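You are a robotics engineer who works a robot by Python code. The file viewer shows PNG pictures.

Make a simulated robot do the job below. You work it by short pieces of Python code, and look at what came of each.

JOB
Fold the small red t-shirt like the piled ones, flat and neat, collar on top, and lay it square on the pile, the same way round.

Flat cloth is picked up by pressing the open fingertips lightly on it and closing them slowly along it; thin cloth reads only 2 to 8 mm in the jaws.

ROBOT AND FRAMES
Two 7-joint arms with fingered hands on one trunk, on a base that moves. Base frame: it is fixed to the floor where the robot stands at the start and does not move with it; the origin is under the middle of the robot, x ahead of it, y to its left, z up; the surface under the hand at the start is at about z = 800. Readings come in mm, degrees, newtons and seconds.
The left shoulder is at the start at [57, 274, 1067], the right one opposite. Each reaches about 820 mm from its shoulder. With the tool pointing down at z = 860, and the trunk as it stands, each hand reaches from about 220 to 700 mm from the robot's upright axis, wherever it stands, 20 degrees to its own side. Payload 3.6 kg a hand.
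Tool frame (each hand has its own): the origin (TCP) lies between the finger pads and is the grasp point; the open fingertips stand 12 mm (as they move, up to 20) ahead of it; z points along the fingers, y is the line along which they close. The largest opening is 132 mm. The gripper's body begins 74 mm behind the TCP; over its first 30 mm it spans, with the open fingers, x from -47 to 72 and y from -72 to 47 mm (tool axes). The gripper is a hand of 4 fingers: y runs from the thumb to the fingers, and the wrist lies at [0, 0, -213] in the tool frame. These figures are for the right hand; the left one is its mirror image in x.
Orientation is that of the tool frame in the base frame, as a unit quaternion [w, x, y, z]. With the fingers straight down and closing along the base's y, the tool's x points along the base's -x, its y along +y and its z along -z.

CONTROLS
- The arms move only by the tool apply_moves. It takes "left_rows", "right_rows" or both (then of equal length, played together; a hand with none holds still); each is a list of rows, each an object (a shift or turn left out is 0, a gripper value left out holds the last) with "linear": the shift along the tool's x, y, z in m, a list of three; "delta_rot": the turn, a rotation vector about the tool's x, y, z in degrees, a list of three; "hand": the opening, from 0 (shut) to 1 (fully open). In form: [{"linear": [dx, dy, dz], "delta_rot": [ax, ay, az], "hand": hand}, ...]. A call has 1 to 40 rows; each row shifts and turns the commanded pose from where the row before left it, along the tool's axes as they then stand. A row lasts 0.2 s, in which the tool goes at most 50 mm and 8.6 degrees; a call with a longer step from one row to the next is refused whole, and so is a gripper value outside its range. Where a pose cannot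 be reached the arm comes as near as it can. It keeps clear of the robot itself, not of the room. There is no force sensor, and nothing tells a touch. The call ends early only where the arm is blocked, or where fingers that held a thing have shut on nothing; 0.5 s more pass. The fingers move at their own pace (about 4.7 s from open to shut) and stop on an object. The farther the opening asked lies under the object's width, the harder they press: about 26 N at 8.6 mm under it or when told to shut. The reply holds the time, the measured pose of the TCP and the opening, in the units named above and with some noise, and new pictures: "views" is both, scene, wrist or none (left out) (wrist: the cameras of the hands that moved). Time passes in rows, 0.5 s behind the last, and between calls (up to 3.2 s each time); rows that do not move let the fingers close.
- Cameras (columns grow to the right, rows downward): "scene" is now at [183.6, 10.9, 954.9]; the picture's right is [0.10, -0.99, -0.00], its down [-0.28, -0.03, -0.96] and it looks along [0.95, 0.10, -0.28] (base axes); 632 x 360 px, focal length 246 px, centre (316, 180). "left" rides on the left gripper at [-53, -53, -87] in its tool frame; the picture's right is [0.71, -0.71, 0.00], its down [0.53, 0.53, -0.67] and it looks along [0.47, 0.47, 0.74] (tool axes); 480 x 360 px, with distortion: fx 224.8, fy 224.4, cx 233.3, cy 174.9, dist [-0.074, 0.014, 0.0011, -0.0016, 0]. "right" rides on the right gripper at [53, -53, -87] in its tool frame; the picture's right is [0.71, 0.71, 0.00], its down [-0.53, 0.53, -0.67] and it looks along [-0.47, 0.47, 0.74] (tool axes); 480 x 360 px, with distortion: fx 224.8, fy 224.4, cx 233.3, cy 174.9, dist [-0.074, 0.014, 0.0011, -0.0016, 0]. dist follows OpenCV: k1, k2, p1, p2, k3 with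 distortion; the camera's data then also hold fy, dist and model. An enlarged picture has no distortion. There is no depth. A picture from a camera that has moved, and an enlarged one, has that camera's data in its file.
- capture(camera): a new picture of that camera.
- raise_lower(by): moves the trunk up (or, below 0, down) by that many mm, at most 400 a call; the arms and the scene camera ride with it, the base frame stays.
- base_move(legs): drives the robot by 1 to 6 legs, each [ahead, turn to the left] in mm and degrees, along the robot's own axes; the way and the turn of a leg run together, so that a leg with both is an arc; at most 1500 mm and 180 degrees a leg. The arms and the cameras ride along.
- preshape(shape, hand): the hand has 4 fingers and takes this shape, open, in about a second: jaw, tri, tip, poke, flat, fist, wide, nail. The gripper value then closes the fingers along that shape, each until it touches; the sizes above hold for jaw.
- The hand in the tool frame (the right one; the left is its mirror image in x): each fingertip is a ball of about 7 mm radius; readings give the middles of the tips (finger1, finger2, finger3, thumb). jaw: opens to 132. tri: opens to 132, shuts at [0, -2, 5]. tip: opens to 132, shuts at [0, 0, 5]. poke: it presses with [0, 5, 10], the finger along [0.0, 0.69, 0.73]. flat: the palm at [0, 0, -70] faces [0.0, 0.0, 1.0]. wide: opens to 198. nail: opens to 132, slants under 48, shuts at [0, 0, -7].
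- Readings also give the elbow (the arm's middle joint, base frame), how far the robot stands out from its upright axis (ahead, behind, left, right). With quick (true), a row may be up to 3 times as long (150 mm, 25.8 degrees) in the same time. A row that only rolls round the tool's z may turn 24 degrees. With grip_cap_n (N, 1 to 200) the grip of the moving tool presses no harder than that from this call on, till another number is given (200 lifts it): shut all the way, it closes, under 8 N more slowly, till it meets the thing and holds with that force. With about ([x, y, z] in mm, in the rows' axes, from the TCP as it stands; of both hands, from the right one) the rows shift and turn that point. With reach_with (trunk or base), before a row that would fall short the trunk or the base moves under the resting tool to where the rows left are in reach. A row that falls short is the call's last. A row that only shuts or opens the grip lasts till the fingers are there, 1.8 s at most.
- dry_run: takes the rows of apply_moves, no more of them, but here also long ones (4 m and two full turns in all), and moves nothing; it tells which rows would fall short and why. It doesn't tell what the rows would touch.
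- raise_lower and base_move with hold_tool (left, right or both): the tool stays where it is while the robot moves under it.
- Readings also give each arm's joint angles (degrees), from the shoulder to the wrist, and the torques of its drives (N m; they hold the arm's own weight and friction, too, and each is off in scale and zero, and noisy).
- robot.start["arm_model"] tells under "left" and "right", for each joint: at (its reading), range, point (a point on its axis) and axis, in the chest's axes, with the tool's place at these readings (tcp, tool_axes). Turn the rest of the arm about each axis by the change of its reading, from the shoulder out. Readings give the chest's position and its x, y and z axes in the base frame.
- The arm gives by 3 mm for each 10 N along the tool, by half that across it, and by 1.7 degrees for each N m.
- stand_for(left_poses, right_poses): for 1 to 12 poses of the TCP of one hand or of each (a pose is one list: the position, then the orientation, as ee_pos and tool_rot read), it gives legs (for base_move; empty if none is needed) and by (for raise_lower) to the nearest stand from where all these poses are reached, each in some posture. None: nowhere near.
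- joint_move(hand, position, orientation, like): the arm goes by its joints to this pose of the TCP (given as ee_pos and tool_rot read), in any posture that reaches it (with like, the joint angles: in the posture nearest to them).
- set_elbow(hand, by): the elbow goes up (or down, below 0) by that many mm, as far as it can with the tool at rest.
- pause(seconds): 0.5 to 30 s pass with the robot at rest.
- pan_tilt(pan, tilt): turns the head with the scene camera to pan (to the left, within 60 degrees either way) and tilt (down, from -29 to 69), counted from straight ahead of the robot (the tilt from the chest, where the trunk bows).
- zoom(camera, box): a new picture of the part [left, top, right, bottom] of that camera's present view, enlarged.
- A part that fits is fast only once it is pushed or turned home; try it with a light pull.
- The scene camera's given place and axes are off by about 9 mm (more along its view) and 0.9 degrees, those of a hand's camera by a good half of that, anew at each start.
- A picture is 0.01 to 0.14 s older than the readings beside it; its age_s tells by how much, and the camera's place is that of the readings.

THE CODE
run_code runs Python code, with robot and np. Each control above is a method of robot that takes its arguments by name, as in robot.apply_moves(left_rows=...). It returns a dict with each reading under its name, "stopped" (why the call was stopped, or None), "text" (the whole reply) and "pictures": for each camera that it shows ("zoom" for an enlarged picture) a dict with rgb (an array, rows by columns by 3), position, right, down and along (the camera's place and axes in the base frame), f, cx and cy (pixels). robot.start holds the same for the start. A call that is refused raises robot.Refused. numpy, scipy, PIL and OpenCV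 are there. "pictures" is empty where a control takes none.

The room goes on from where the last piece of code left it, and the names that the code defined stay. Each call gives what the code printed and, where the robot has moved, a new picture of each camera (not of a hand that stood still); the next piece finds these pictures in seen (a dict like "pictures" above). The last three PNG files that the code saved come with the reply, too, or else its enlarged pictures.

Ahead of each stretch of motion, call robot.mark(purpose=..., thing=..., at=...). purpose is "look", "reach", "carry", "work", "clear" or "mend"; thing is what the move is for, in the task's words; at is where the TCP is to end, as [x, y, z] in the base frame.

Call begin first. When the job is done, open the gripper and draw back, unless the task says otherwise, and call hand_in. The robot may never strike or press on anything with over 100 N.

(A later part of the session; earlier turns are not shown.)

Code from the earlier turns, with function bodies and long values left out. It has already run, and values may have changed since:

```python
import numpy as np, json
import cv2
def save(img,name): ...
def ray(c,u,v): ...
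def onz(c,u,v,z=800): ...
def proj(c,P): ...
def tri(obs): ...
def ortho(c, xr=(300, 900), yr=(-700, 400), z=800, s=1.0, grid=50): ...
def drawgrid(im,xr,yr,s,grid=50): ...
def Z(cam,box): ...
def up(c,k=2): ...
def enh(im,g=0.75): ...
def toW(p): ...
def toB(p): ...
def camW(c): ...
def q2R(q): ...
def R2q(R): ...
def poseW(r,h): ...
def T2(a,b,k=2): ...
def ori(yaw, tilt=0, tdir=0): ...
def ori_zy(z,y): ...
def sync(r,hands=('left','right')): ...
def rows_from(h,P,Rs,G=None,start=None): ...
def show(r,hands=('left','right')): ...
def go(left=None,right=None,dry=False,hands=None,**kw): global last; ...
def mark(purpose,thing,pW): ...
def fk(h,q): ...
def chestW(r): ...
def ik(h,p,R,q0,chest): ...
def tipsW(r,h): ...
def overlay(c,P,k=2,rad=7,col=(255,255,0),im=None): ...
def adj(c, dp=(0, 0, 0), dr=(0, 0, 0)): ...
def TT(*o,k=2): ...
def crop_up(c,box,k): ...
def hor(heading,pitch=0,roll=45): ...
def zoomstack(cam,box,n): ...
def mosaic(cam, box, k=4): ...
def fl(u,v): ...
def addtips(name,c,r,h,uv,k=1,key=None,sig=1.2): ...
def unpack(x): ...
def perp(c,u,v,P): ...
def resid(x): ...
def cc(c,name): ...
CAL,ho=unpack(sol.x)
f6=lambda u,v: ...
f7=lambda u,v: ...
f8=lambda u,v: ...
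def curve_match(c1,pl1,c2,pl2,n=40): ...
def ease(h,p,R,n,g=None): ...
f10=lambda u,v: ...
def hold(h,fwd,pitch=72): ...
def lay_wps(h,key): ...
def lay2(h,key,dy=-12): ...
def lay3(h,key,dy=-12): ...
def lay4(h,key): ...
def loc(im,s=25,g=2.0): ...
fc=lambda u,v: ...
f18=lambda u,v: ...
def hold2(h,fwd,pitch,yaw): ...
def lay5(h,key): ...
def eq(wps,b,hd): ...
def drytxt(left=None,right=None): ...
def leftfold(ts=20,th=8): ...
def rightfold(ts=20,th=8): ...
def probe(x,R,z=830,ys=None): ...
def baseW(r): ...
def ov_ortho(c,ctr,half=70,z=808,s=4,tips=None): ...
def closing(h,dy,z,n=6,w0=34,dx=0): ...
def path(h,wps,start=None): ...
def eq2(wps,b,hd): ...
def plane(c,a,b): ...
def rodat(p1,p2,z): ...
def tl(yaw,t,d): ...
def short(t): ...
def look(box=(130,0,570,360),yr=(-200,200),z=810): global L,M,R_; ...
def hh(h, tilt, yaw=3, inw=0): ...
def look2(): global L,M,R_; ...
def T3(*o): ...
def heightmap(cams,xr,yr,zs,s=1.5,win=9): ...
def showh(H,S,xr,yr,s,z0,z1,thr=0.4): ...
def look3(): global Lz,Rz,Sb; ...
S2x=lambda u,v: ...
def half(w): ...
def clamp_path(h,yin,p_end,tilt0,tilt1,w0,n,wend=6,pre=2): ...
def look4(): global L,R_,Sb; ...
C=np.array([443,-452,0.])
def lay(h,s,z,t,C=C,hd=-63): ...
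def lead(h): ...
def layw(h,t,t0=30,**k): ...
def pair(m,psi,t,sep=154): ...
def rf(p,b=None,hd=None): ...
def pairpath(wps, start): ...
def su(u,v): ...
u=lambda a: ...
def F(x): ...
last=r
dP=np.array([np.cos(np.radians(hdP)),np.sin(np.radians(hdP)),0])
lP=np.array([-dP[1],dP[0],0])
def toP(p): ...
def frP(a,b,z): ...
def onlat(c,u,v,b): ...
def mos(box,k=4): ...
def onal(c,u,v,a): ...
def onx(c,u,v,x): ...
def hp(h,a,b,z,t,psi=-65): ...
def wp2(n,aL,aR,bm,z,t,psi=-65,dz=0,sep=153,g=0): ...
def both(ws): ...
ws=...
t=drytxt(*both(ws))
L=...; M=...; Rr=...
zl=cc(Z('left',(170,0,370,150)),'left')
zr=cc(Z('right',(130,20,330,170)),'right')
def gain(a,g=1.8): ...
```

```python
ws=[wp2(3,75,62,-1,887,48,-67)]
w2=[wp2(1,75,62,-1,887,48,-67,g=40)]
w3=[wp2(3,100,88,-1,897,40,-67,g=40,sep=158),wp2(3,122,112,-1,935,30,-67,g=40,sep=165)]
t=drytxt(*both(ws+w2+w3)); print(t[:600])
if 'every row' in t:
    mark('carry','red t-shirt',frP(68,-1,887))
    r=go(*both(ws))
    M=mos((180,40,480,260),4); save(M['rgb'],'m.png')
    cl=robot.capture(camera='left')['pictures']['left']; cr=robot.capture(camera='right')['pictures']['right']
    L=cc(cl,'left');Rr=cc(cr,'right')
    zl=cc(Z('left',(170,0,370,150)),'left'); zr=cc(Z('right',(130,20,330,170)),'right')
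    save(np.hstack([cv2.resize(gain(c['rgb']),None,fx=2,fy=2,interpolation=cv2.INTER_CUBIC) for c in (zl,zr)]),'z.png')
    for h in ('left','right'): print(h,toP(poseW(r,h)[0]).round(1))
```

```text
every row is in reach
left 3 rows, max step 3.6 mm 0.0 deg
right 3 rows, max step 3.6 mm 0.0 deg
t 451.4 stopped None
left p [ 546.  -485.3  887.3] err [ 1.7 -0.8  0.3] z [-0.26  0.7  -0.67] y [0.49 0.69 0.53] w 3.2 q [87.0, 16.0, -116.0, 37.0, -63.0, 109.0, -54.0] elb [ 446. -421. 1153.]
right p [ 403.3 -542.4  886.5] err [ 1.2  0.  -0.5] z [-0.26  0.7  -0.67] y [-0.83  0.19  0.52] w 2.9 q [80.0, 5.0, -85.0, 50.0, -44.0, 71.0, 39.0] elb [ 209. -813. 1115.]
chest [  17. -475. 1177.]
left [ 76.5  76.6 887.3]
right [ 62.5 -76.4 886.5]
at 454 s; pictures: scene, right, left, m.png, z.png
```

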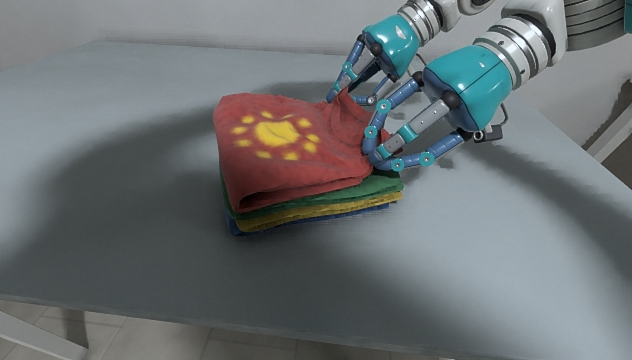

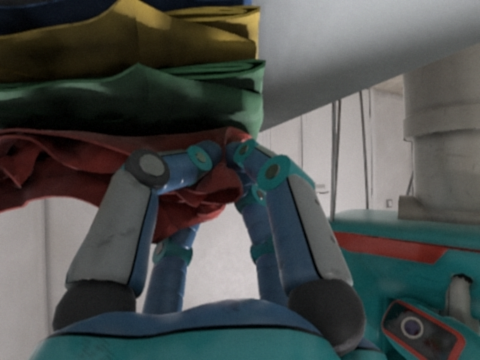

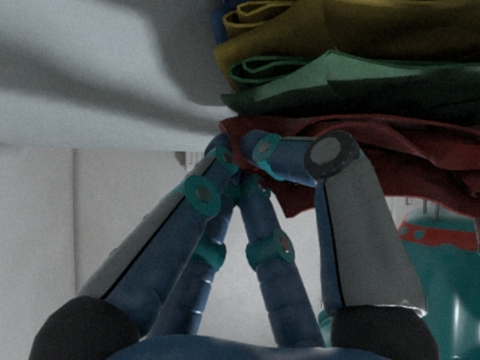

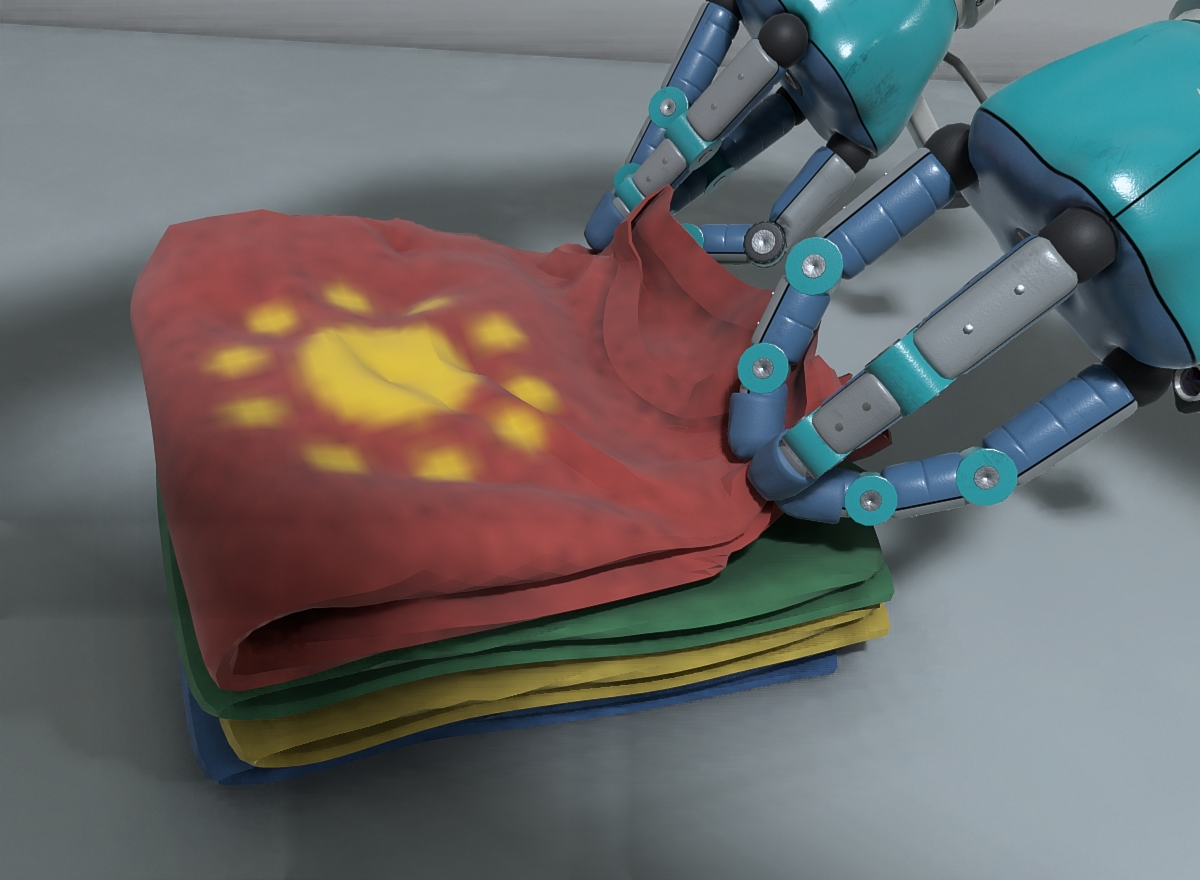

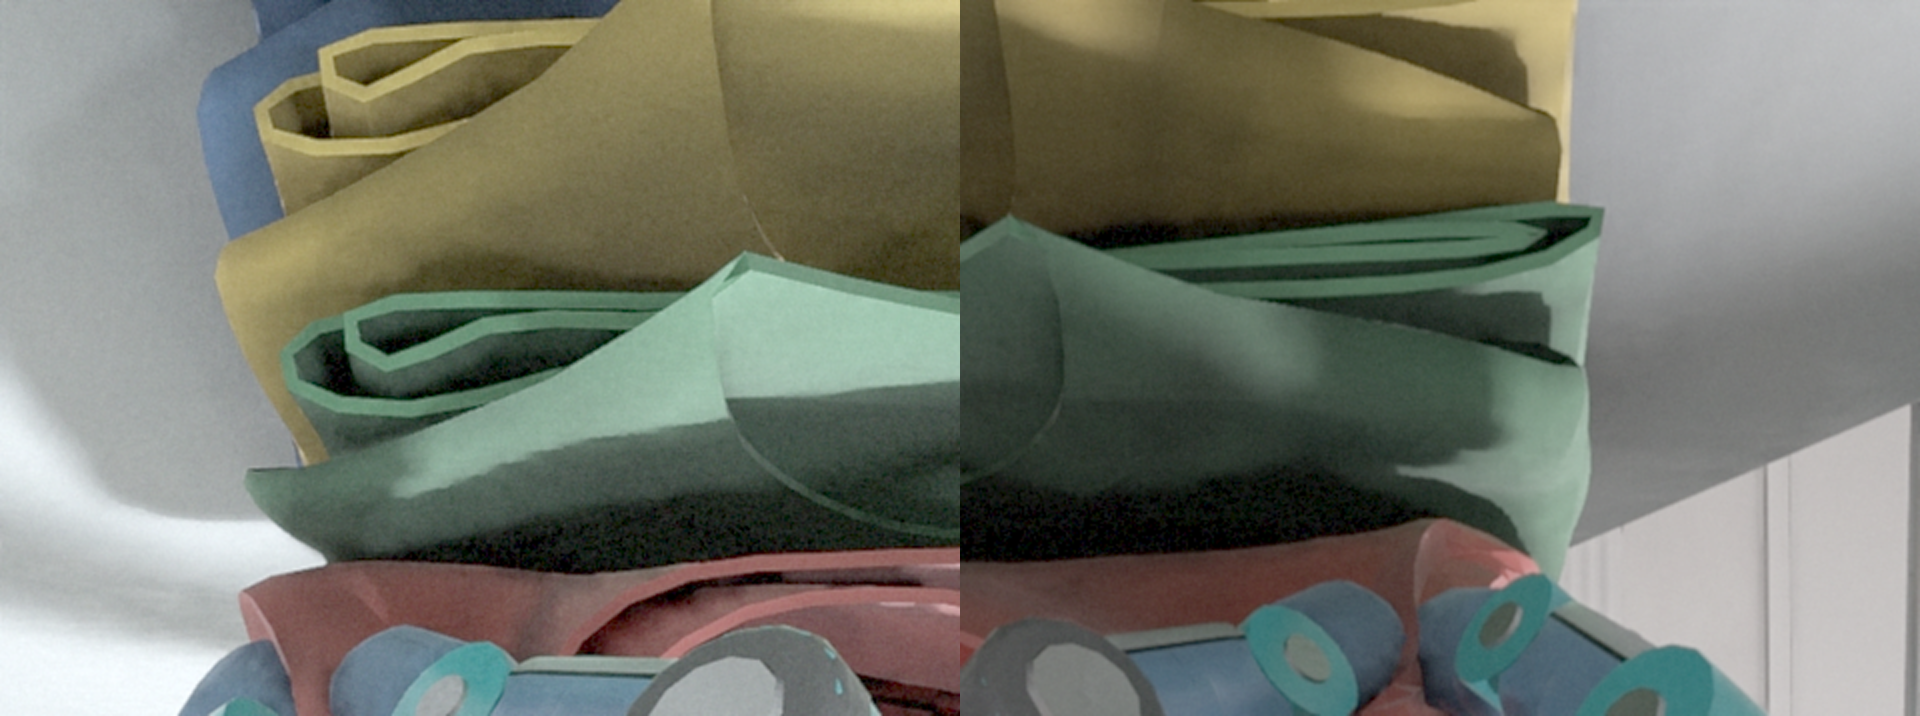

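```python
mark('clear','red t-shirt',frP(117,-1,935))
w2=[wp2(1,75,62,-1,887,48,-67,g=40)]
w3=[wp2(3,90,78,-1,892,43,-67,g=40,sep=156)]
r=go(*both(w2+w3))
M=mos((180,40,480,260),4); save(M['rgb'],'m.png')
for h in ('left','right'): print(h,toP(poseW(r,h)[0]).round(1),[toP(p).round().tolist() for p in tipsW(r,h)])
```

```text
left 4 rows, max step 8.2 mm 1.7 deg
right 4 rows, max step 8.7 mm 1.7 deg
t 456.0 stopped None
left p [ 553.7 -497.6  892.4] err [ 1.2 -0.4  0.4] z [-0.24  0.64 -0.73] y [0.48 0.73 0.49] w 33.0 q [89.0, 18.0, -115.0, 39.0, -63.0, 106.0, -54.0] elb [ 451. -417. 1165.]
right p [ 408.5 -558.2  891.4] err [ 0.4 -0.8 -0.6] z [-0.24  0.64 -0.73] y [-0.85  0.23  0.48] w 38.8 q [83.0, 7.0, -87.0, 53.0, -46.0, 70.0, 42.0] elb [ 212. -819. 1131.]
chest [  17. -476. 1177.]
left [ 90.9  77.9 892.4] [[100.0, 91.0, 880.0], [81.0, 91.0, 898.0], [76.0, 64.0, 900.0], [97.0, 62.0, 879.0]]
right [ 79.  -79.  891.4] [[87.0, -99.0, 874.0], [60.0, -96.0, 901.0], [63.0, -58.0, 901.0], [91.0, -61.0, 874.0]]
at 456 s; pictures: scene, right, left, m.png
```

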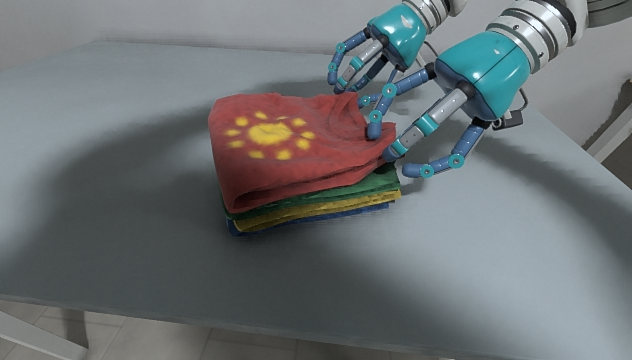

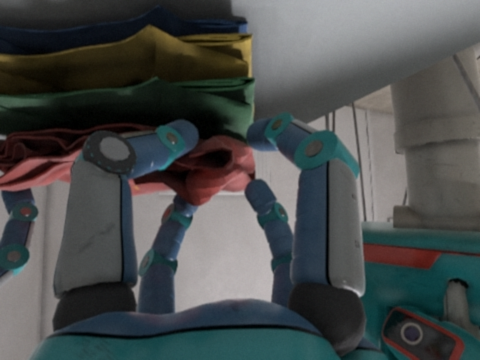

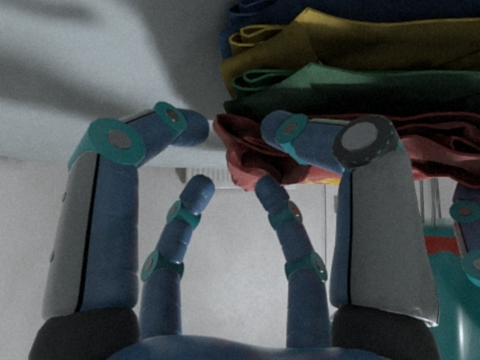

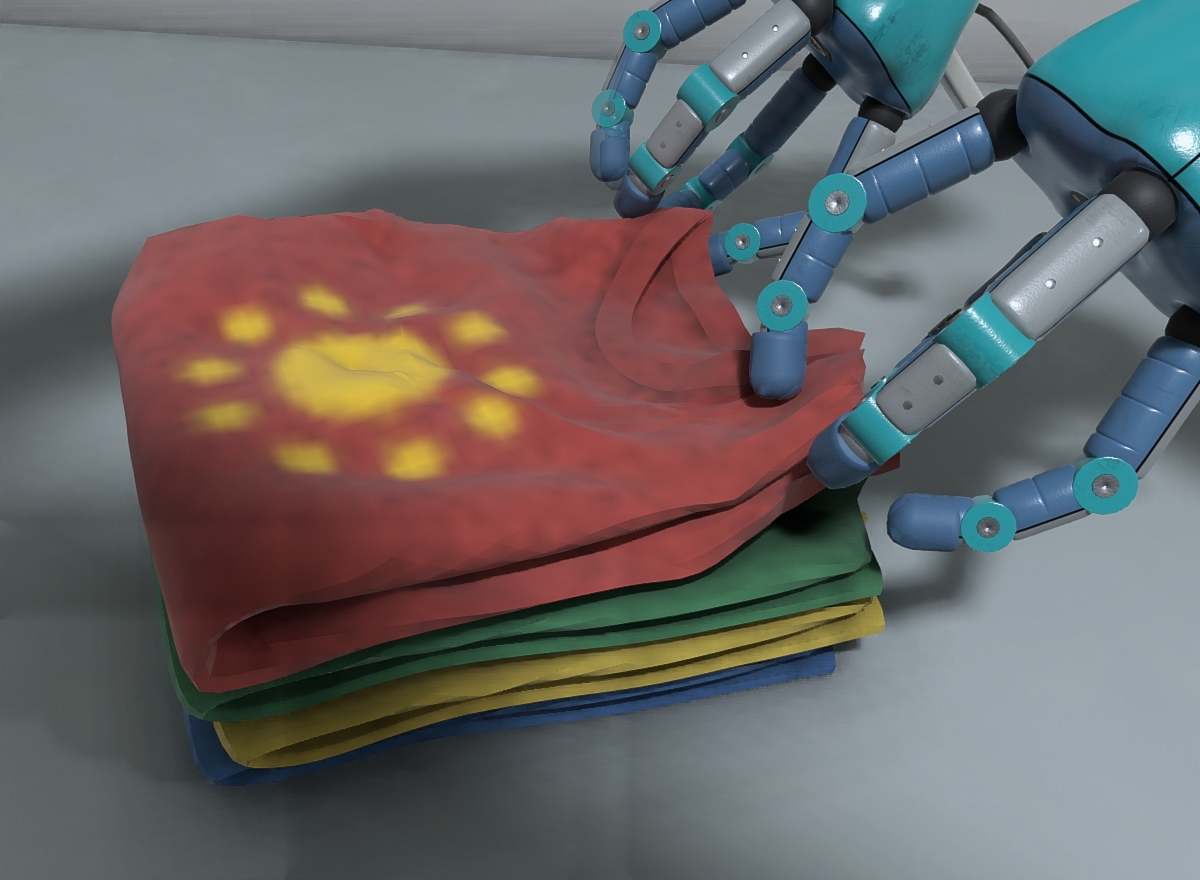

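```python
for aL,tt in [(130,35),(125,33),(122,30)]:
    w3=[wp2(4,aL,aL-10,-1,892,tt,-67,g=40,sep=162),wp2(3,aL+12,aL+8,-1,935,tt-10,-67,g=40,sep=170)]
    t=drytxt(*both(w3)); print(aL,tt,short(t))
    if 'every row' in t: break
if 'every row' in t:
    mark('clear','red t-shirt',frP(aL+10,-1,935))
    r=go(*both(w3))
    M=mos((180,40,480,260),4); save(M['rgb'],'m.png')
    cl=robot.capture(camera='left')['pictures']['left']; cr=robot.capture(camera='right')['pictures']['right']
    L=cc(cl,'left');Rr=cc(cr,'right')
    save(np.hstack([cv2.resize(gain(c['rgb'],1.5),None,fx=2,fy=2,interpolation=cv2.INTER_CUBIC) for c in (cl,cr)]),'h.png')
    for h in ('left','right'): print(h,toP(poseW(r,h)[0]).round(1),[toP(p).round().tolist() for p in tipsW(r,h)])
```

```text
130 35 ok
left 7 rows, max step 20.5 mm 3.3 deg
right 7 rows, max step 20.9 mm 3.3 deg
t 458.2 stopped None
left p [ 583.  -541.4  935.2] err [ 0.7 -1.   0.2] z [-0.15  0.4  -0.91] y [0.43 0.85 0.3 ] w 40.3 q [96.0, 26.0, -111.0, 48.0, -61.0, 93.0, -51.0] elb [ 464. -396. 1222.]
right p [ 429.6 -615.2  934.2] err [ 0.6 -1.2 -0.8] z [-0.15  0.4  -0.91] y [-0.89  0.35  0.3 ] w 38.8 q [95.0, 13.0, -92.0, 60.0, -52.0, 70.0, 50.0] elb [ 215. -835. 1202.]
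chest [  17. -475. 1179.]
left [143.2  84.2 935.2] [[161.0, 102.0, 922.0], [125.0, 105.0, 939.0], [123.0, 68.0, 938.0], [156.0, 63.0, 923.0]]
right [139.3 -86.  934.2] [[152.0, -106.0, 921.0], [118.0, -103.0, 938.0], [122.0, -65.0, 938.0], [156.0, -68.0, 921.0]]
at 458 s; pictures: scene, right, left, m.png, h.png
```

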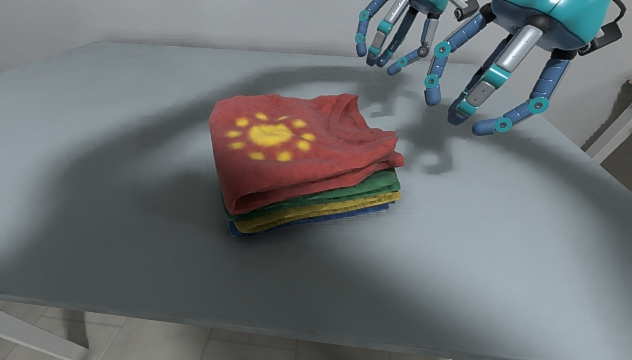

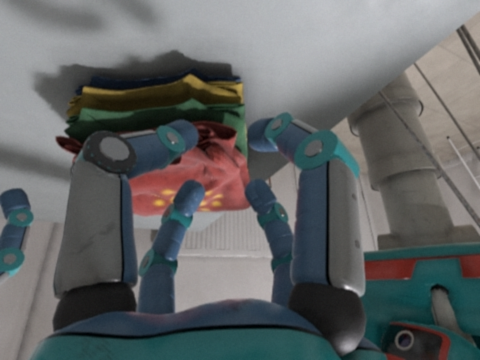

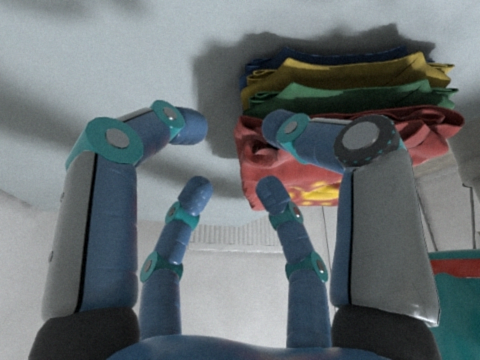

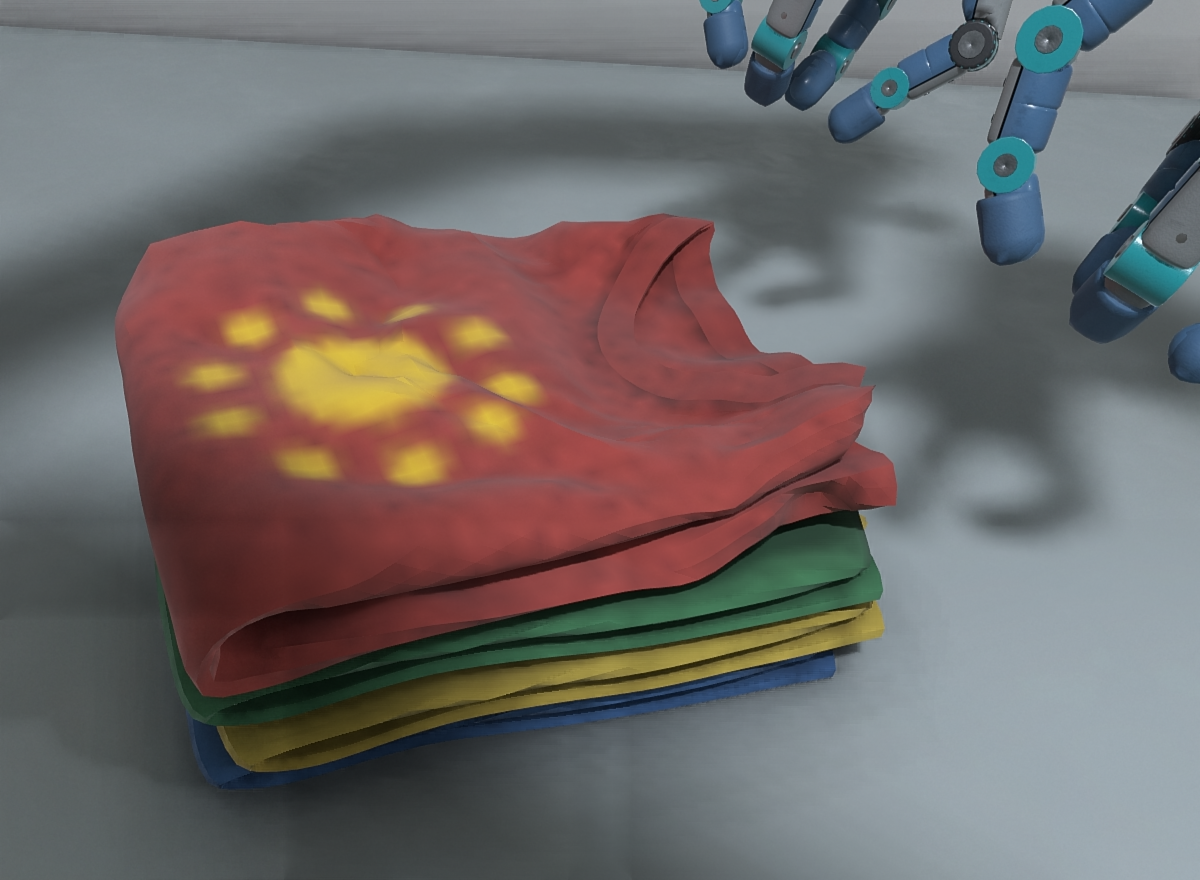

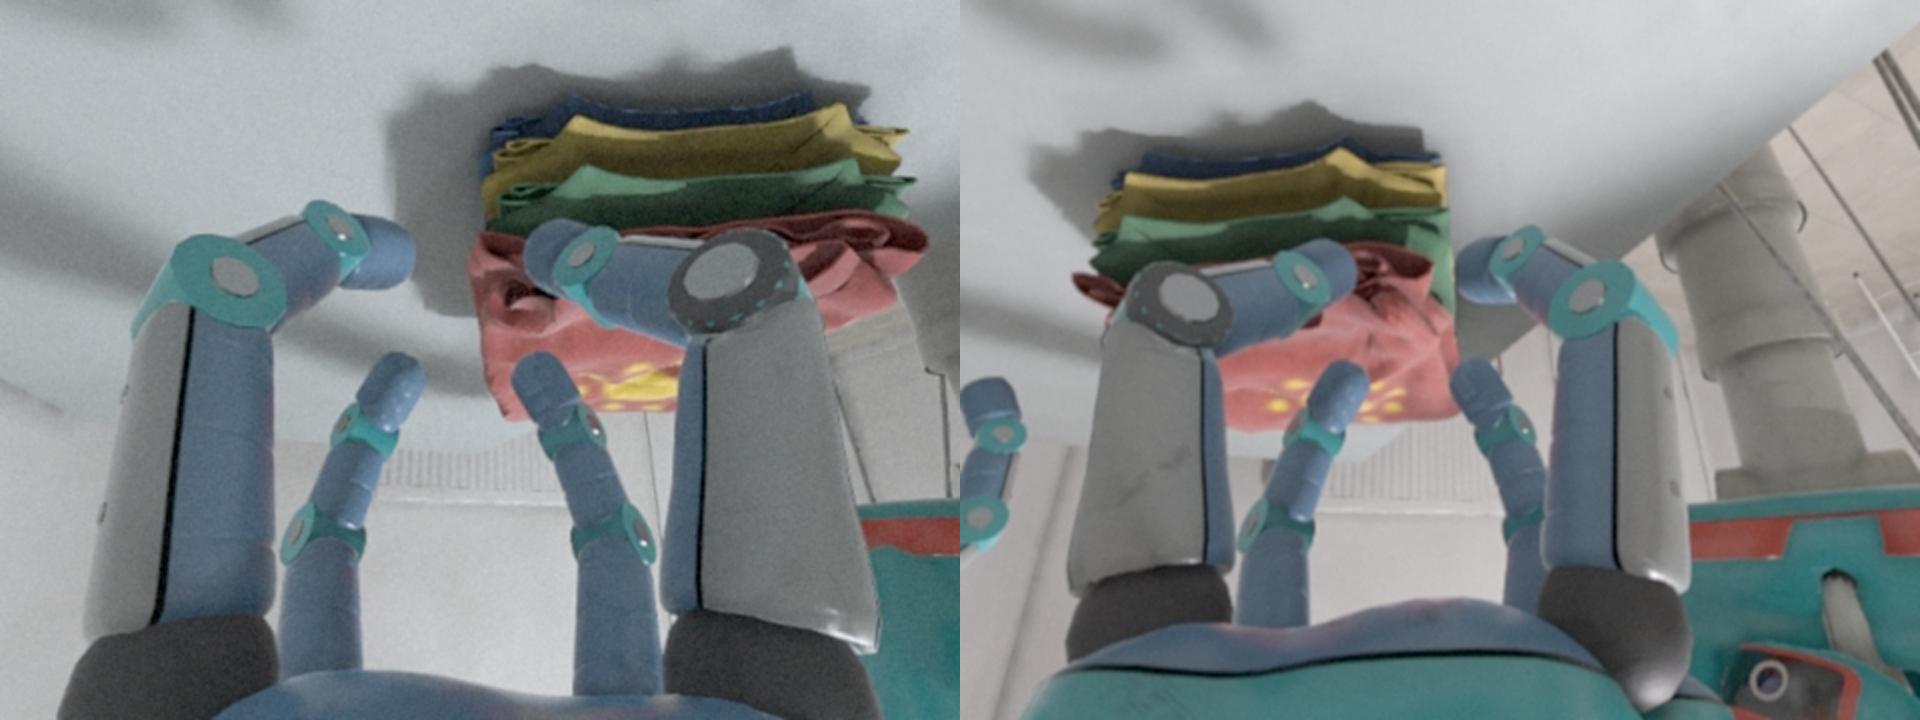

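```python
ML=adj(mosaic('left',(215,20,480,230),k=4),*CAL['left']); MR=adj(mosaic('right',(30,50,280,230),k=4),*CAL['right'])
save(gain(ML['rgb'],1.5),'ml.png'); save(gain(MR['rgb'],1.4),'mr.png')
M6=mos((195,75,420,245),6); save(gain(M6['rgb'],1.2),'m6.png')
print(toP(ML['position']).round(),toP(MR['position']).round())
```

```text
[238.  74. 980.] [ 244. -101.  980.]
at 458 s; pictures: ml.png, mr.png, m6.png
```

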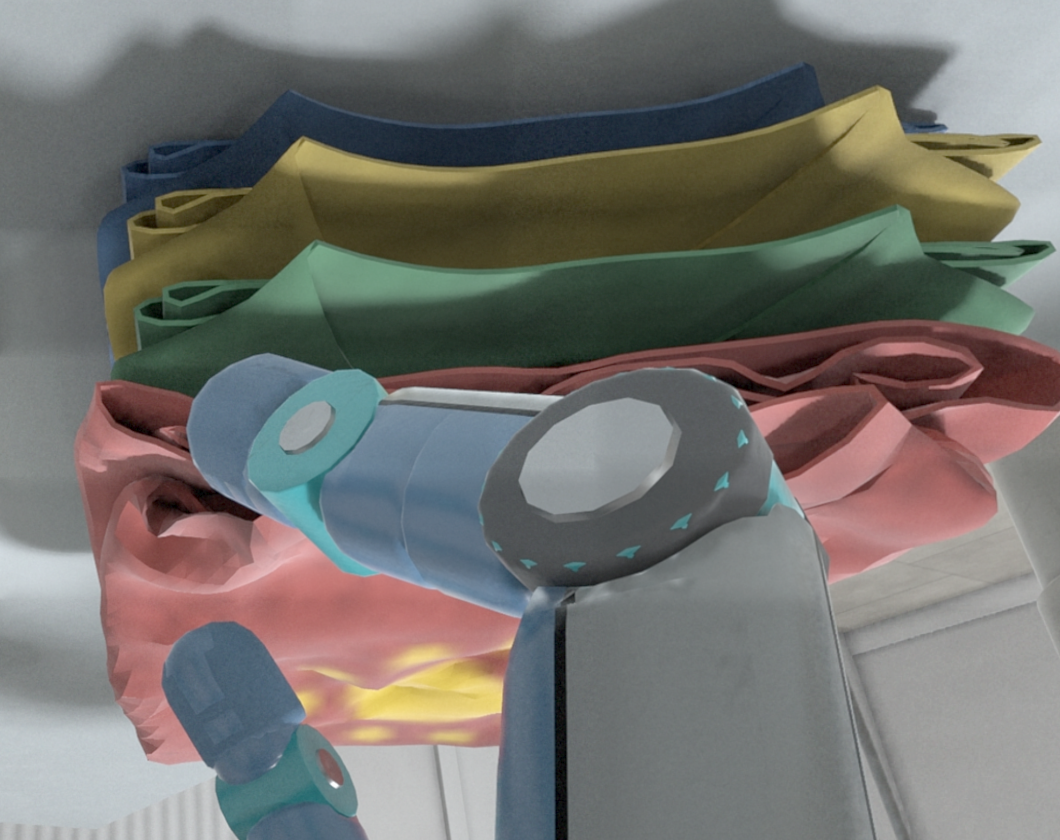

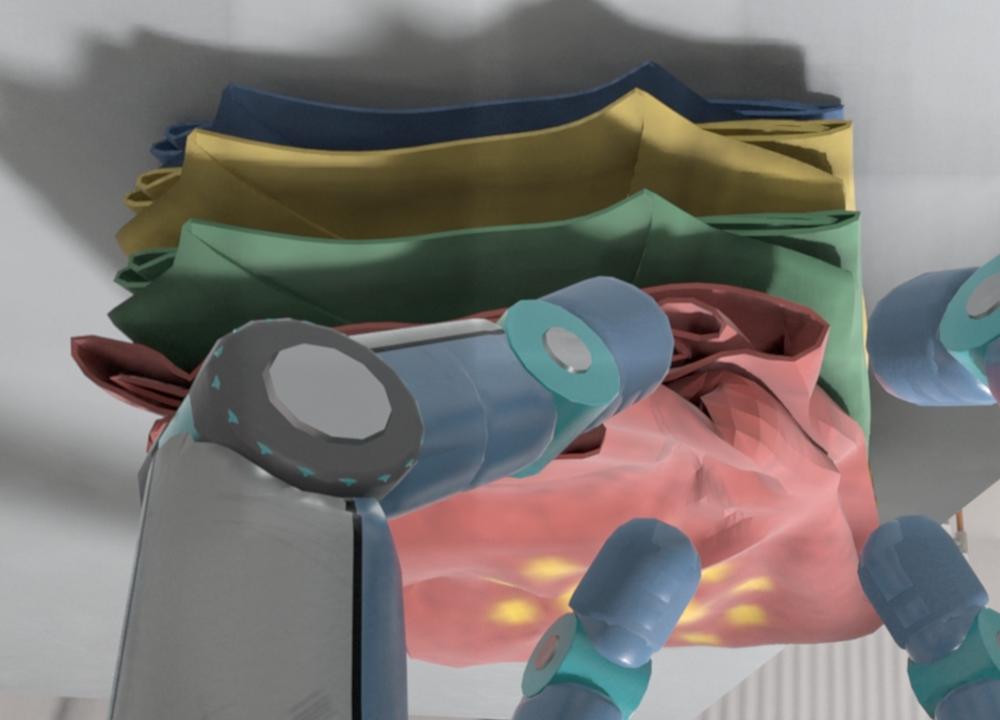

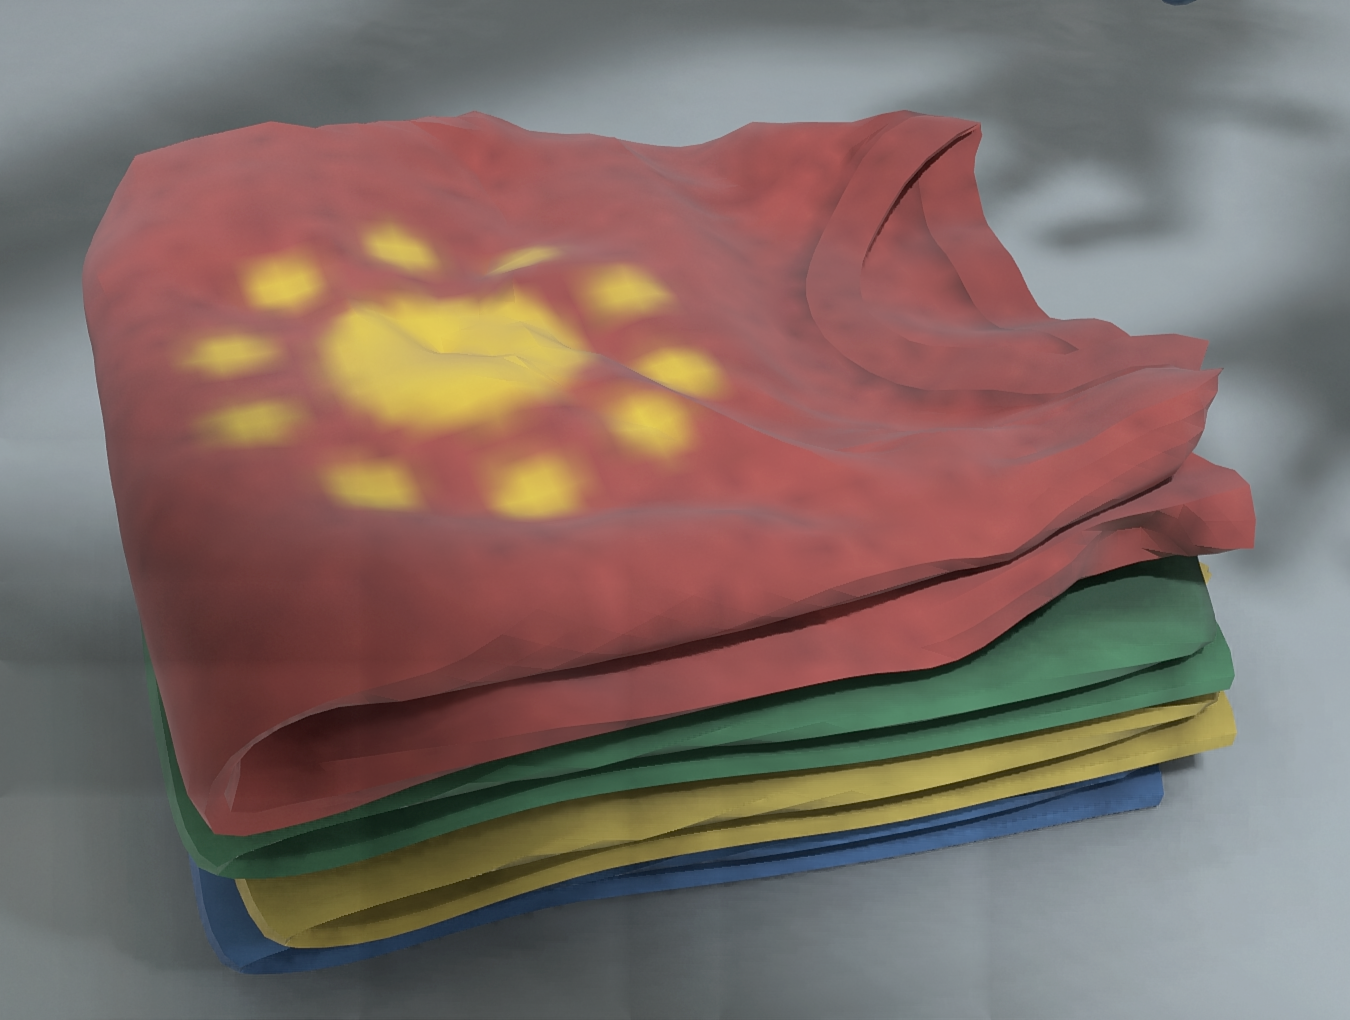

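```python
def TP(*o):
    P,e=tri(list(o)); return toP(P).round(1),np.round(e,1)
print('green tip far',TP((ML,316,242),(MR,189,222)),'near',TP((ML,898,207),(MR,647,191)))
print('yellow tip far',TP((ML,303,138),(MR,194,130)),'near',TP((ML,885,88),(MR,638,90)))
print('blue tip far',TP((ML,290,91),(MR,231,85)),'near',TP((ML,806,64),(MR,652,63)))
print('green hem near',TP((ML,1052,243),(MR,860,212)),TP((MR,860,212),(M6,1230,686)))
print('red hem far',TP((ML,98,383),(MR,72,338)))
print('red hem near',TP((MR,828,325),(M6,1254,546)))
print('red tip near',TP((ML,872,388),(M6,1207,341)))
print('red shoulder near',TP((ML,885,398),(M6,1222,370)))
dotsS=[(400,250),(525,260),(625,290),(680,370),(655,425),(535,490),(372,485),(250,422),(228,353),(283,283)]
for dR in [(550,568),(513,612),(760,584),(747,615),(712,573),(700,637)]:
    best=sorted([(TP((MR,)+dR,(M6,)+d)[1][0],d,TP((MR,)+dR,(M6,)+d)[0].tolist()) for d in dotsS])[:2]
    print(dR,best)
for dL in [(420,657),(322,675),(340,735),(455,737)]:
    best=sorted([(TP((ML,)+dL,(M6,)+d)[1][0],d,TP((ML,)+dL,(M6,)+d)[0].tolist()) for d in dotsS])[:2]
    print(dL,best)
print('far fold corner',TP((ML,152,760),(M6,137,156)),TP((MR,408,655),(M6,137,156)))
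print('far tip',[onlat(M6,980,124,b_).round() for b_ in (50,60,70)], [proj(ML,frP(*onlat(M6,980,124,b_))).round() for b_ in (50,60,70)])
```

```text
green tip far (array([107.2,  44.5, 850.7]), array([1.5, 1.5])) near (array([107.2, -54.5, 852.1]), array([1.2, 1.2]))
yellow tip far (array([112.1,  45.6, 829.8]), array([1.7, 1.7])) near (array([114.9, -53.3, 832.7]), array([1.5, 1.5]))
blue tip far (array([107.3,  46. , 810.8]), array([2.1, 2.1])) near (array([104.9, -52. , 812.9]), array([2., 2.]))
green hem near (array([ 88.5, -96.4, 845.2]), array([1.1, 1.1])) (array([ 88.6, -96.9, 846.5]), array([0.6, 0.6]))
red hem far (array([ 85.7,  86.9, 862.8]), array([1.3, 1.3]))
red hem near (array([ 90.1, -89.6, 876. ]), array([0.4, 0.4]))
red tip near (array([107.6, -39.7, 887.9]), array([0.6, 0.6]))
red shoulder near (array([104.7, -46.6, 886.5]), array([2.9, 2.9]))
(550, 568) [(np.float64(0.6), (625, 290), [-5.4, 3.8, 893.3]), (np.float64(3.7), (228, 353), [-86.6, 39.4, 867.7])]
(513, 612) [(np.float64(0.3), (400, 250), [-47.2, 32.8, 894.1]), (np.float64(0.9), (283, 283), [-72.3, 43.8, 885.6])]
(760, 584) [(np.float64(1.1), (535, 490), [-38.2, -54.9, 890.5]), (np.float64(3.0), (655, 425), [-16.2, -57.3, 899.3])]
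(747, 615) [(np.float64(0.2), (372, 485), [-65.4, -46.5, 892.6]), (np.float64(1.9), (655, 425), [-17.4, -56.2, 904.5])]
(712, 573) [(np.float64(0.1), (655, 425), [-13.4, -44.6, 893.7]), (np.float64(2.2), (535, 490), [-36.4, -40.9, 884.0])]
(700, 637) [(np.float64(0.3), (250, 422), [-83.6, -25.5, 895.5]), (np.float64(3.3), (625, 290), [-16.3, -39.5, 915.6])]
(420, 657) [(np.float64(0.2), (372, 485), [-63.8, -12.4, 868.3]), (np.float64(1.2), (625, 290), [-4.3, 5.6, 891.6])]
(322, 675) [(np.float64(0.4), (250, 422), [-84.8, 17.9, 867.1]), (np.float64(0.4), (525, 260), [-21.0, 29.2, 889.6])]
(340, 735) [(np.float64(0.4), (400, 250), [-48.3, 20.7, 900.4]), (np.float64(0.9), (228, 353), [-86.2, 12.9, 888.7])]
(455, 737) [(np.float64(1.5), (525, 260), [-27.4, -7.4, 908.5]), (np.float64(1.7), (250, 422), [-83.0, -24.6, 893.3])]
far fold corner (array([-97.2,  82.6, 897.2]), array([2.6, 2.6])) (array([-98.6,  97.9, 894.3]), array([1., 1.]))
far tip [array([ 98.,  50., 898.]), array([103.,  60., 893.]), array([109.,  70., 888.])] [array([302., 498.]), array([245., 460.]), array([186., 420.])]
at 458 s; pictures: none, as the robot has not moved
```

```python
def orthoP(c,z,s=4,ar=(-140,140),br=(-125,125)):
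    A,B=np.meshgrid(np.arange(ar[0],ar[1],1/s),np.arange(br[1],br[0],-1/s))
    P=C+A[...,None]*dP+B[...,None]*lP+np.array([0,0,z])
    uv=proj(c,P).astype(np.float32)
    im=cv2.remap(np.ascontiguousarray(c['rgb']),uv[...,0],uv[...,1],cv2.INTER_CUBIC).copy()
    f=lambda a,b:(int((a-ar[0])*s),int((br[1]-b)*s))
    pts=[(-112,-87),(88,-94),(107,-54),(95,-5),(107,45),(90,86),(-108,90)]
    cv2.polylines(im,[np.array([f(*p) for p in pts])],True,(0,255,0),1)
    for a in range(-100,101,50):
        for b_ in range(-100,101,50): cv2.drawMarker(im,f(a,b_),(255,255,255),cv2.MARKER_CROSS,8,1)
    return im
save(gain(orthoP(M6,889),1.2),'o.png')
```

```text
at 458 s; pictures: o.png
```

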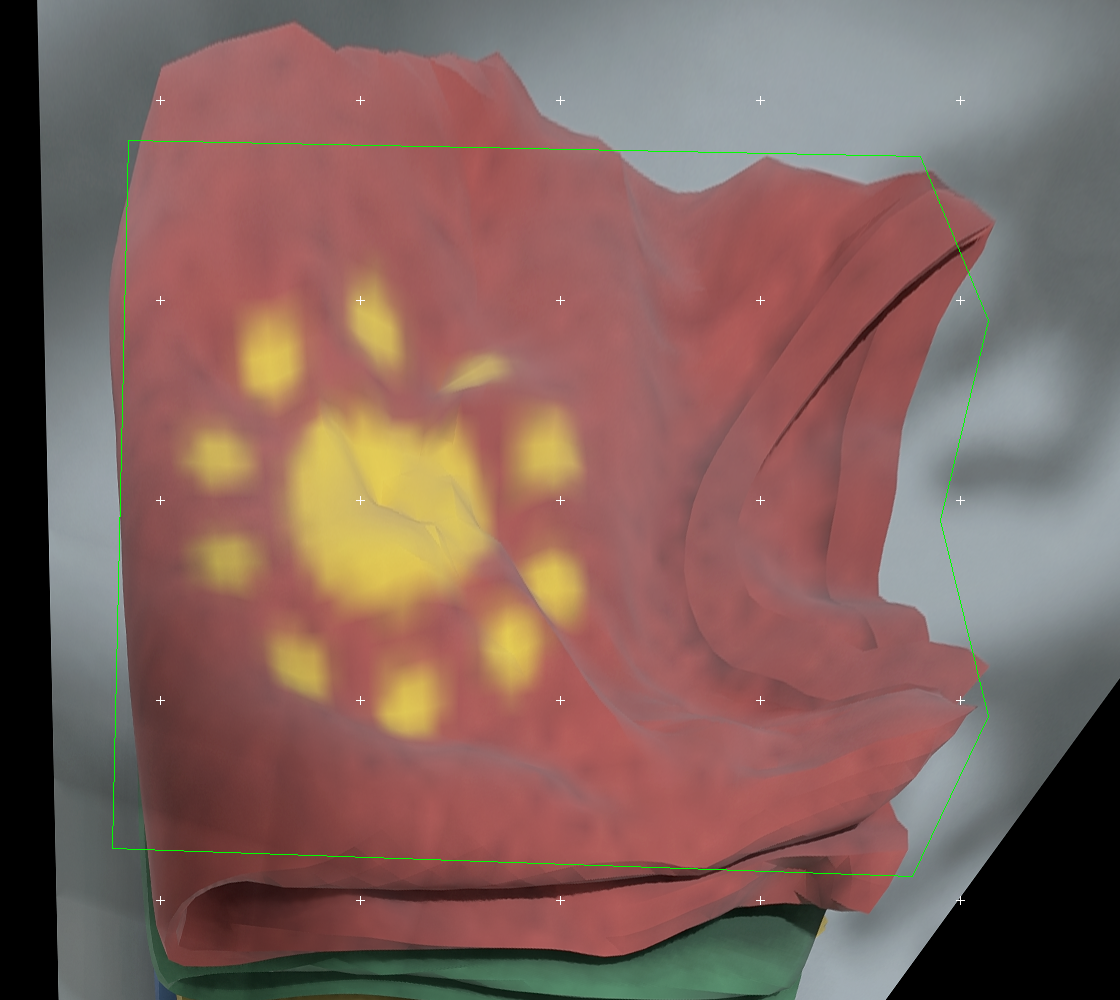

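```python
def fp(h,a,b,z,t=0,lean=0,psi=-65,roll=0):
    # t: fingers lean toward the fold end; lean: fingers lean toward the pile's middle line (wrist outward)
    s=1 if h=='left' else -1
    v=-dP*np.tan(np.radians(t))-s*lP*np.tan(np.radians(lean))
    return frP(a,b,z), ori((135 if h=='left' else 225)+psi+roll,np.degrees(np.arctan(np.linalg.norm(v))),np.degrees(np.arctan2(v[1],v[0])))
for bb,ln in [(56,0),(58,4),(62,5),(66,6)]:
    wl=[(4,)+fp('left',80,bb+5,930,5,ln),(3,)+fp('left',62,bb,895,0,ln),(2,)+fp('left',62,bb,865,0,ln)]
    wr=[(4,)+fp('right',80,-bb-5,930,5,ln),(3,)+fp('right',62,-bb,895,0,ln),(2,)+fp('right',62,-bb,865,0,ln)]
    print(bb,ln,short(drytxt(wl,wr)))
for t_,ln in [(0,0),(10,5),(20,8),(25,10)]:
    wl=[(4,)+fp('left',20,65,940,t_,ln),(3,)+fp('left',-78,58,925,t_,ln),(2,)+fp('left',-78,58,865,t_,ln)]
    wr=[(4,)+fp('right',20,-65,940,t_,ln),(3,)+fp('right',-78,-58,925,t_,ln),(2,)+fp('right',-78,-58,865,t_,ln)]
    print('fold',t_,ln,short(drytxt(wl,wr)))
```

```text
56 0 right:row 6, 7, 8, 9 (row 6: meet the robot's body; short by 15.0 mm and 2.0 degrees
58 4 ok
62 5 ok
66 6 ok
fold 0 0 right:row 4, 5, 6, 7, 8, 9 (row 4: meet the robot's body; short by 21.0 mm and 4.0 degrees
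fold 10 5 right:row 5, 6, 7, 9 (row 5: meet the robot's body; short by 20.0 mm and 0.0 degrees
fold 20 8 right:row 6, 7, 8, 9 (row 6: meet the robot's body; short by 10.0 mm and 0.0 degrees
fold 25 10 right:row 7, 8, 9 (row 7: meet the robot's body; short by 10.0 mm and 0.0 degrees
at 458 s; pictures: scene
```

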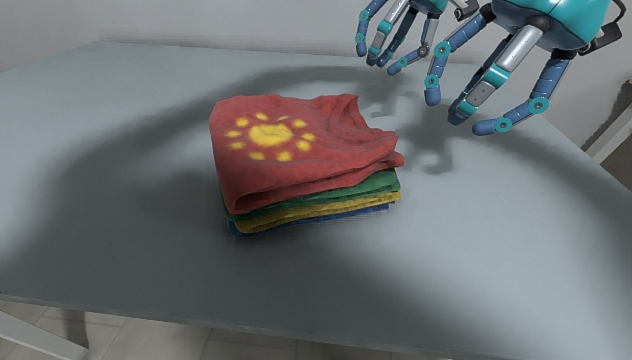

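```python
mark('work','red t-shirt',frP(62,0,868))
for h in ('left','right'):
    r=robot.preshape(shape='fist',hand=h); last=r; print(h,r['stopped'],r[h+'_fingertips'],r[h+'_gripper_width'])
wl=[(4,)+fp('left',80,63,928,5,4),(3,)+fp('left',62,58,898,0,4),(3,)+fp('left',62,59,872,0,4)]
wr=[(4,)+fp('right',80,-63,928,5,4),(3,)+fp('right',62,-58,898,0,4),(3,)+fp('right',62,-63,872,0,4)]
t=drytxt(wl,wr); print(short(t))
tq0={h:np.array(last[h+'_joint torques']) for h in ('left','right')}
if 'every row' in t:
    r=go(wl,wr)
    M=mos((180,40,480,260),4); save(M['rgb'],'m.png')
    for h in ('left','right'): print(h,toP(poseW(r,h)[0]).round(1),r[h+'_joint torques'],tq0[h])
```

```text
left None [[-3.5, -0.4, -2.9], [-0.5, 7.7, -0.6], [2.8, 0.2, -4.0], [0.4, 5.9, -14.0]] 0.0
right None [[3.5, 0.5, -4.1], [-0.5, 6.5, -2.2], [-3.1, 0.0, -4.1], [0.3, 7.1, -13.7]] 0.0
ok
left 10 rows, max step 21.0 mm 5.3 deg
right 10 rows, max step 19.9 mm 5.1 deg
t 464.6 stopped None
left p [ 525.4 -481.1  871.7] err [ 1.7 -0.7 -0.3] z [-0.06 -0.03 -1.  ] y [ 0.34  0.94 -0.05] w 0.0 q [95.0, 55.0, -114.0, 100.0, -76.0, 52.0, -26.0] elb [ 493. -242. 1254.]
right p [ 416.4 -536.5  871.7] err [ 1.4 -0.6 -0.3] z [ 0.06  0.04 -1.  ] y [-0.94  0.34 -0.05] w 0.0 q [88.0, -3.0, -84.0, 66.0, -97.0, 75.0, 78.0] elb [ 225. -764. 1145.]
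chest [  17. -475. 1178.]
left [ 63.3  60.2 871.7] [14.44, 3.5, 3.18, -1.47, -0.12, -0.06, 0.09] [17.91  4.73  1.77 -3.39 -0.22  0.25  0.07]
right [ 63.2 -62.  871.7] [11.0, 4.19, 3.84, 0.94, -0.15, -0.09, 0.02] [13.43  7.3   3.77 -0.59  0.17 -0.07 -0.02]
at 465 s; pictures: scene, right, left, m.png
```

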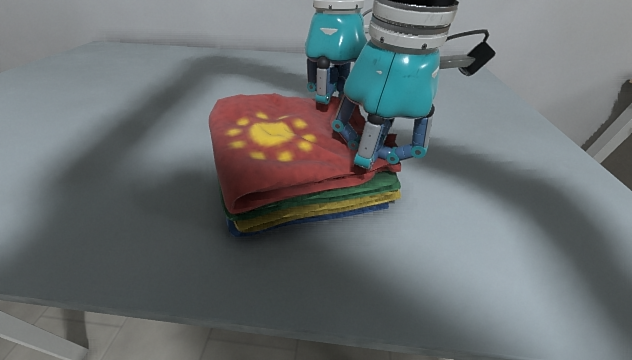

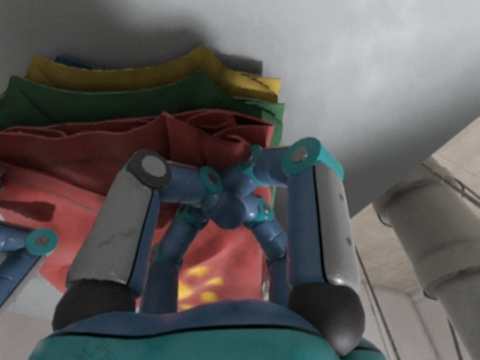

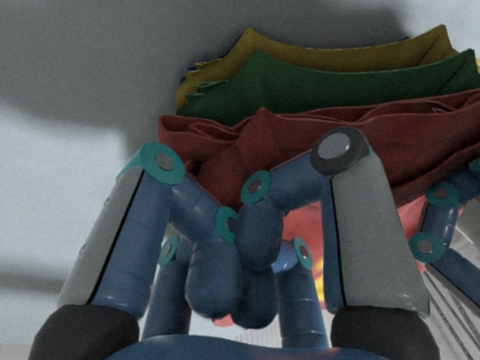

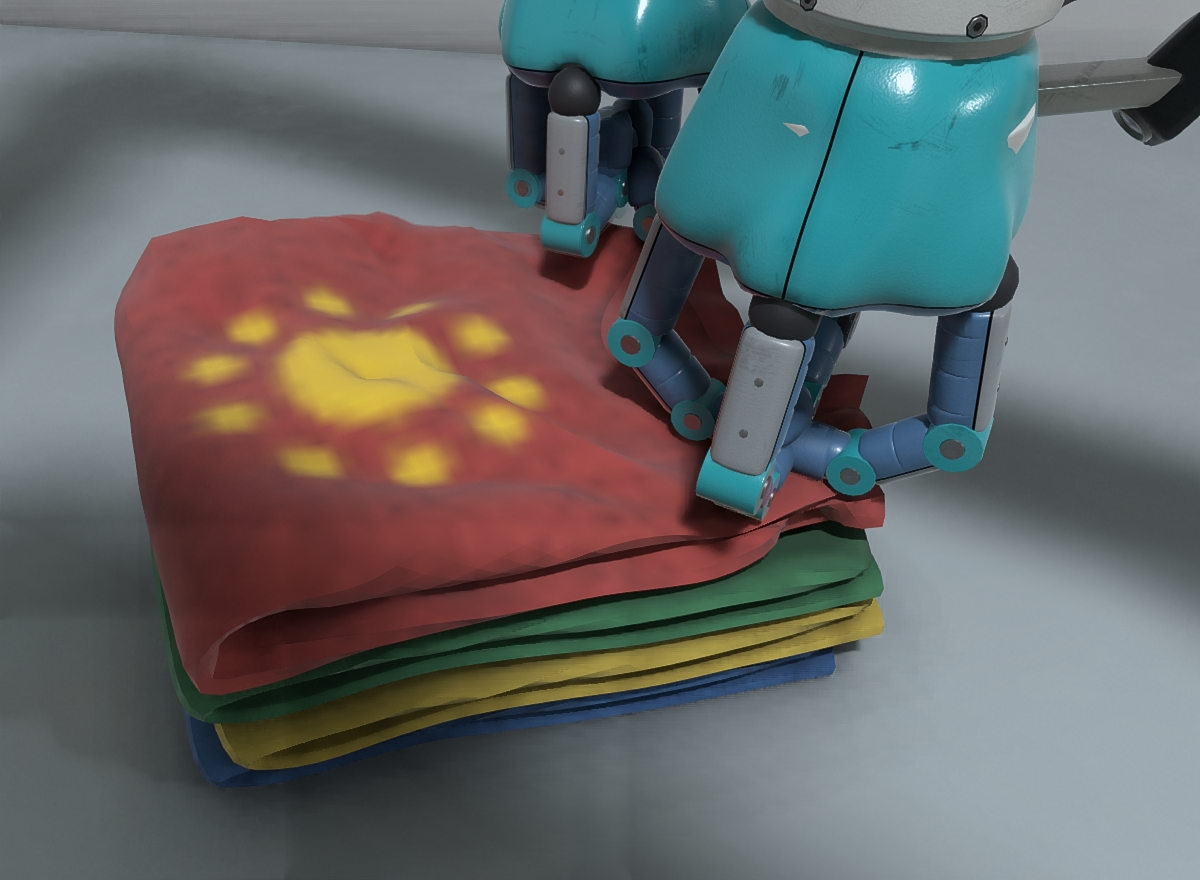

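```python
wl=[(3,)+fp('left',62,59,854,0,4),(3,None,None)]
wr=[(3,)+fp('right',62,-64,854,0,4),(3,None,None)]
r=go(wl,wr)
M=mos((180,40,480,260),4); save(M['rgb'],'m.png')
for h in ('left','right'): print(h,toP(poseW(r,h)[0]).round(1),r[h+'_joint torques'],r[h+'_fingertips'])
```

```text
left 6 rows, max step 8.7 mm 0.0 deg
right 6 rows, max step 8.7 mm 0.0 deg
t 466.7 stopped None
left p [ 525.3 -481.1  854. ] err [ 1.6 -0.7  0. ] z [-0.06 -0.03 -1.  ] y [ 0.34  0.94 -0.05] w 0.0 q [93.0, 54.0, -114.0, 99.0, -78.0, 50.0, -26.0] elb [ 495. -246. 1243.]
right p [ 415.1 -536.   855.2] err [1.  0.3 1.2] z [ 0.06  0.04 -1.  ] y [-0.94  0.34 -0.05] w 0.0 q [86.0, -4.0, -85.0, 65.0, -98.0, 73.0, 77.0] elb [ 223. -761. 1136.]
chest [  16. -475. 1178.]
left [ 63.3  60.1 854. ] [14.64, 3.99, 3.04, -1.88, -0.16, -0.04, 0.05] [[-9.7, -0.4, -58.4], [0.1, 1.7, -52.2], [9.1, 0.8, -58.3], [-0.2, -9.9, -44.8]]
right [ 62.2 -63.  855.2] [10.33, 3.83, 3.35, 0.65, -0.11, 0.07, -0.03] [[5.6, -0.1, -14.5], [0.2, 7.0, -14.6], [-4.0, -0.2, -15.5], [0.3, 9.1, -24.2]]
at 467 s; pictures: scene, right, left, m.png
```

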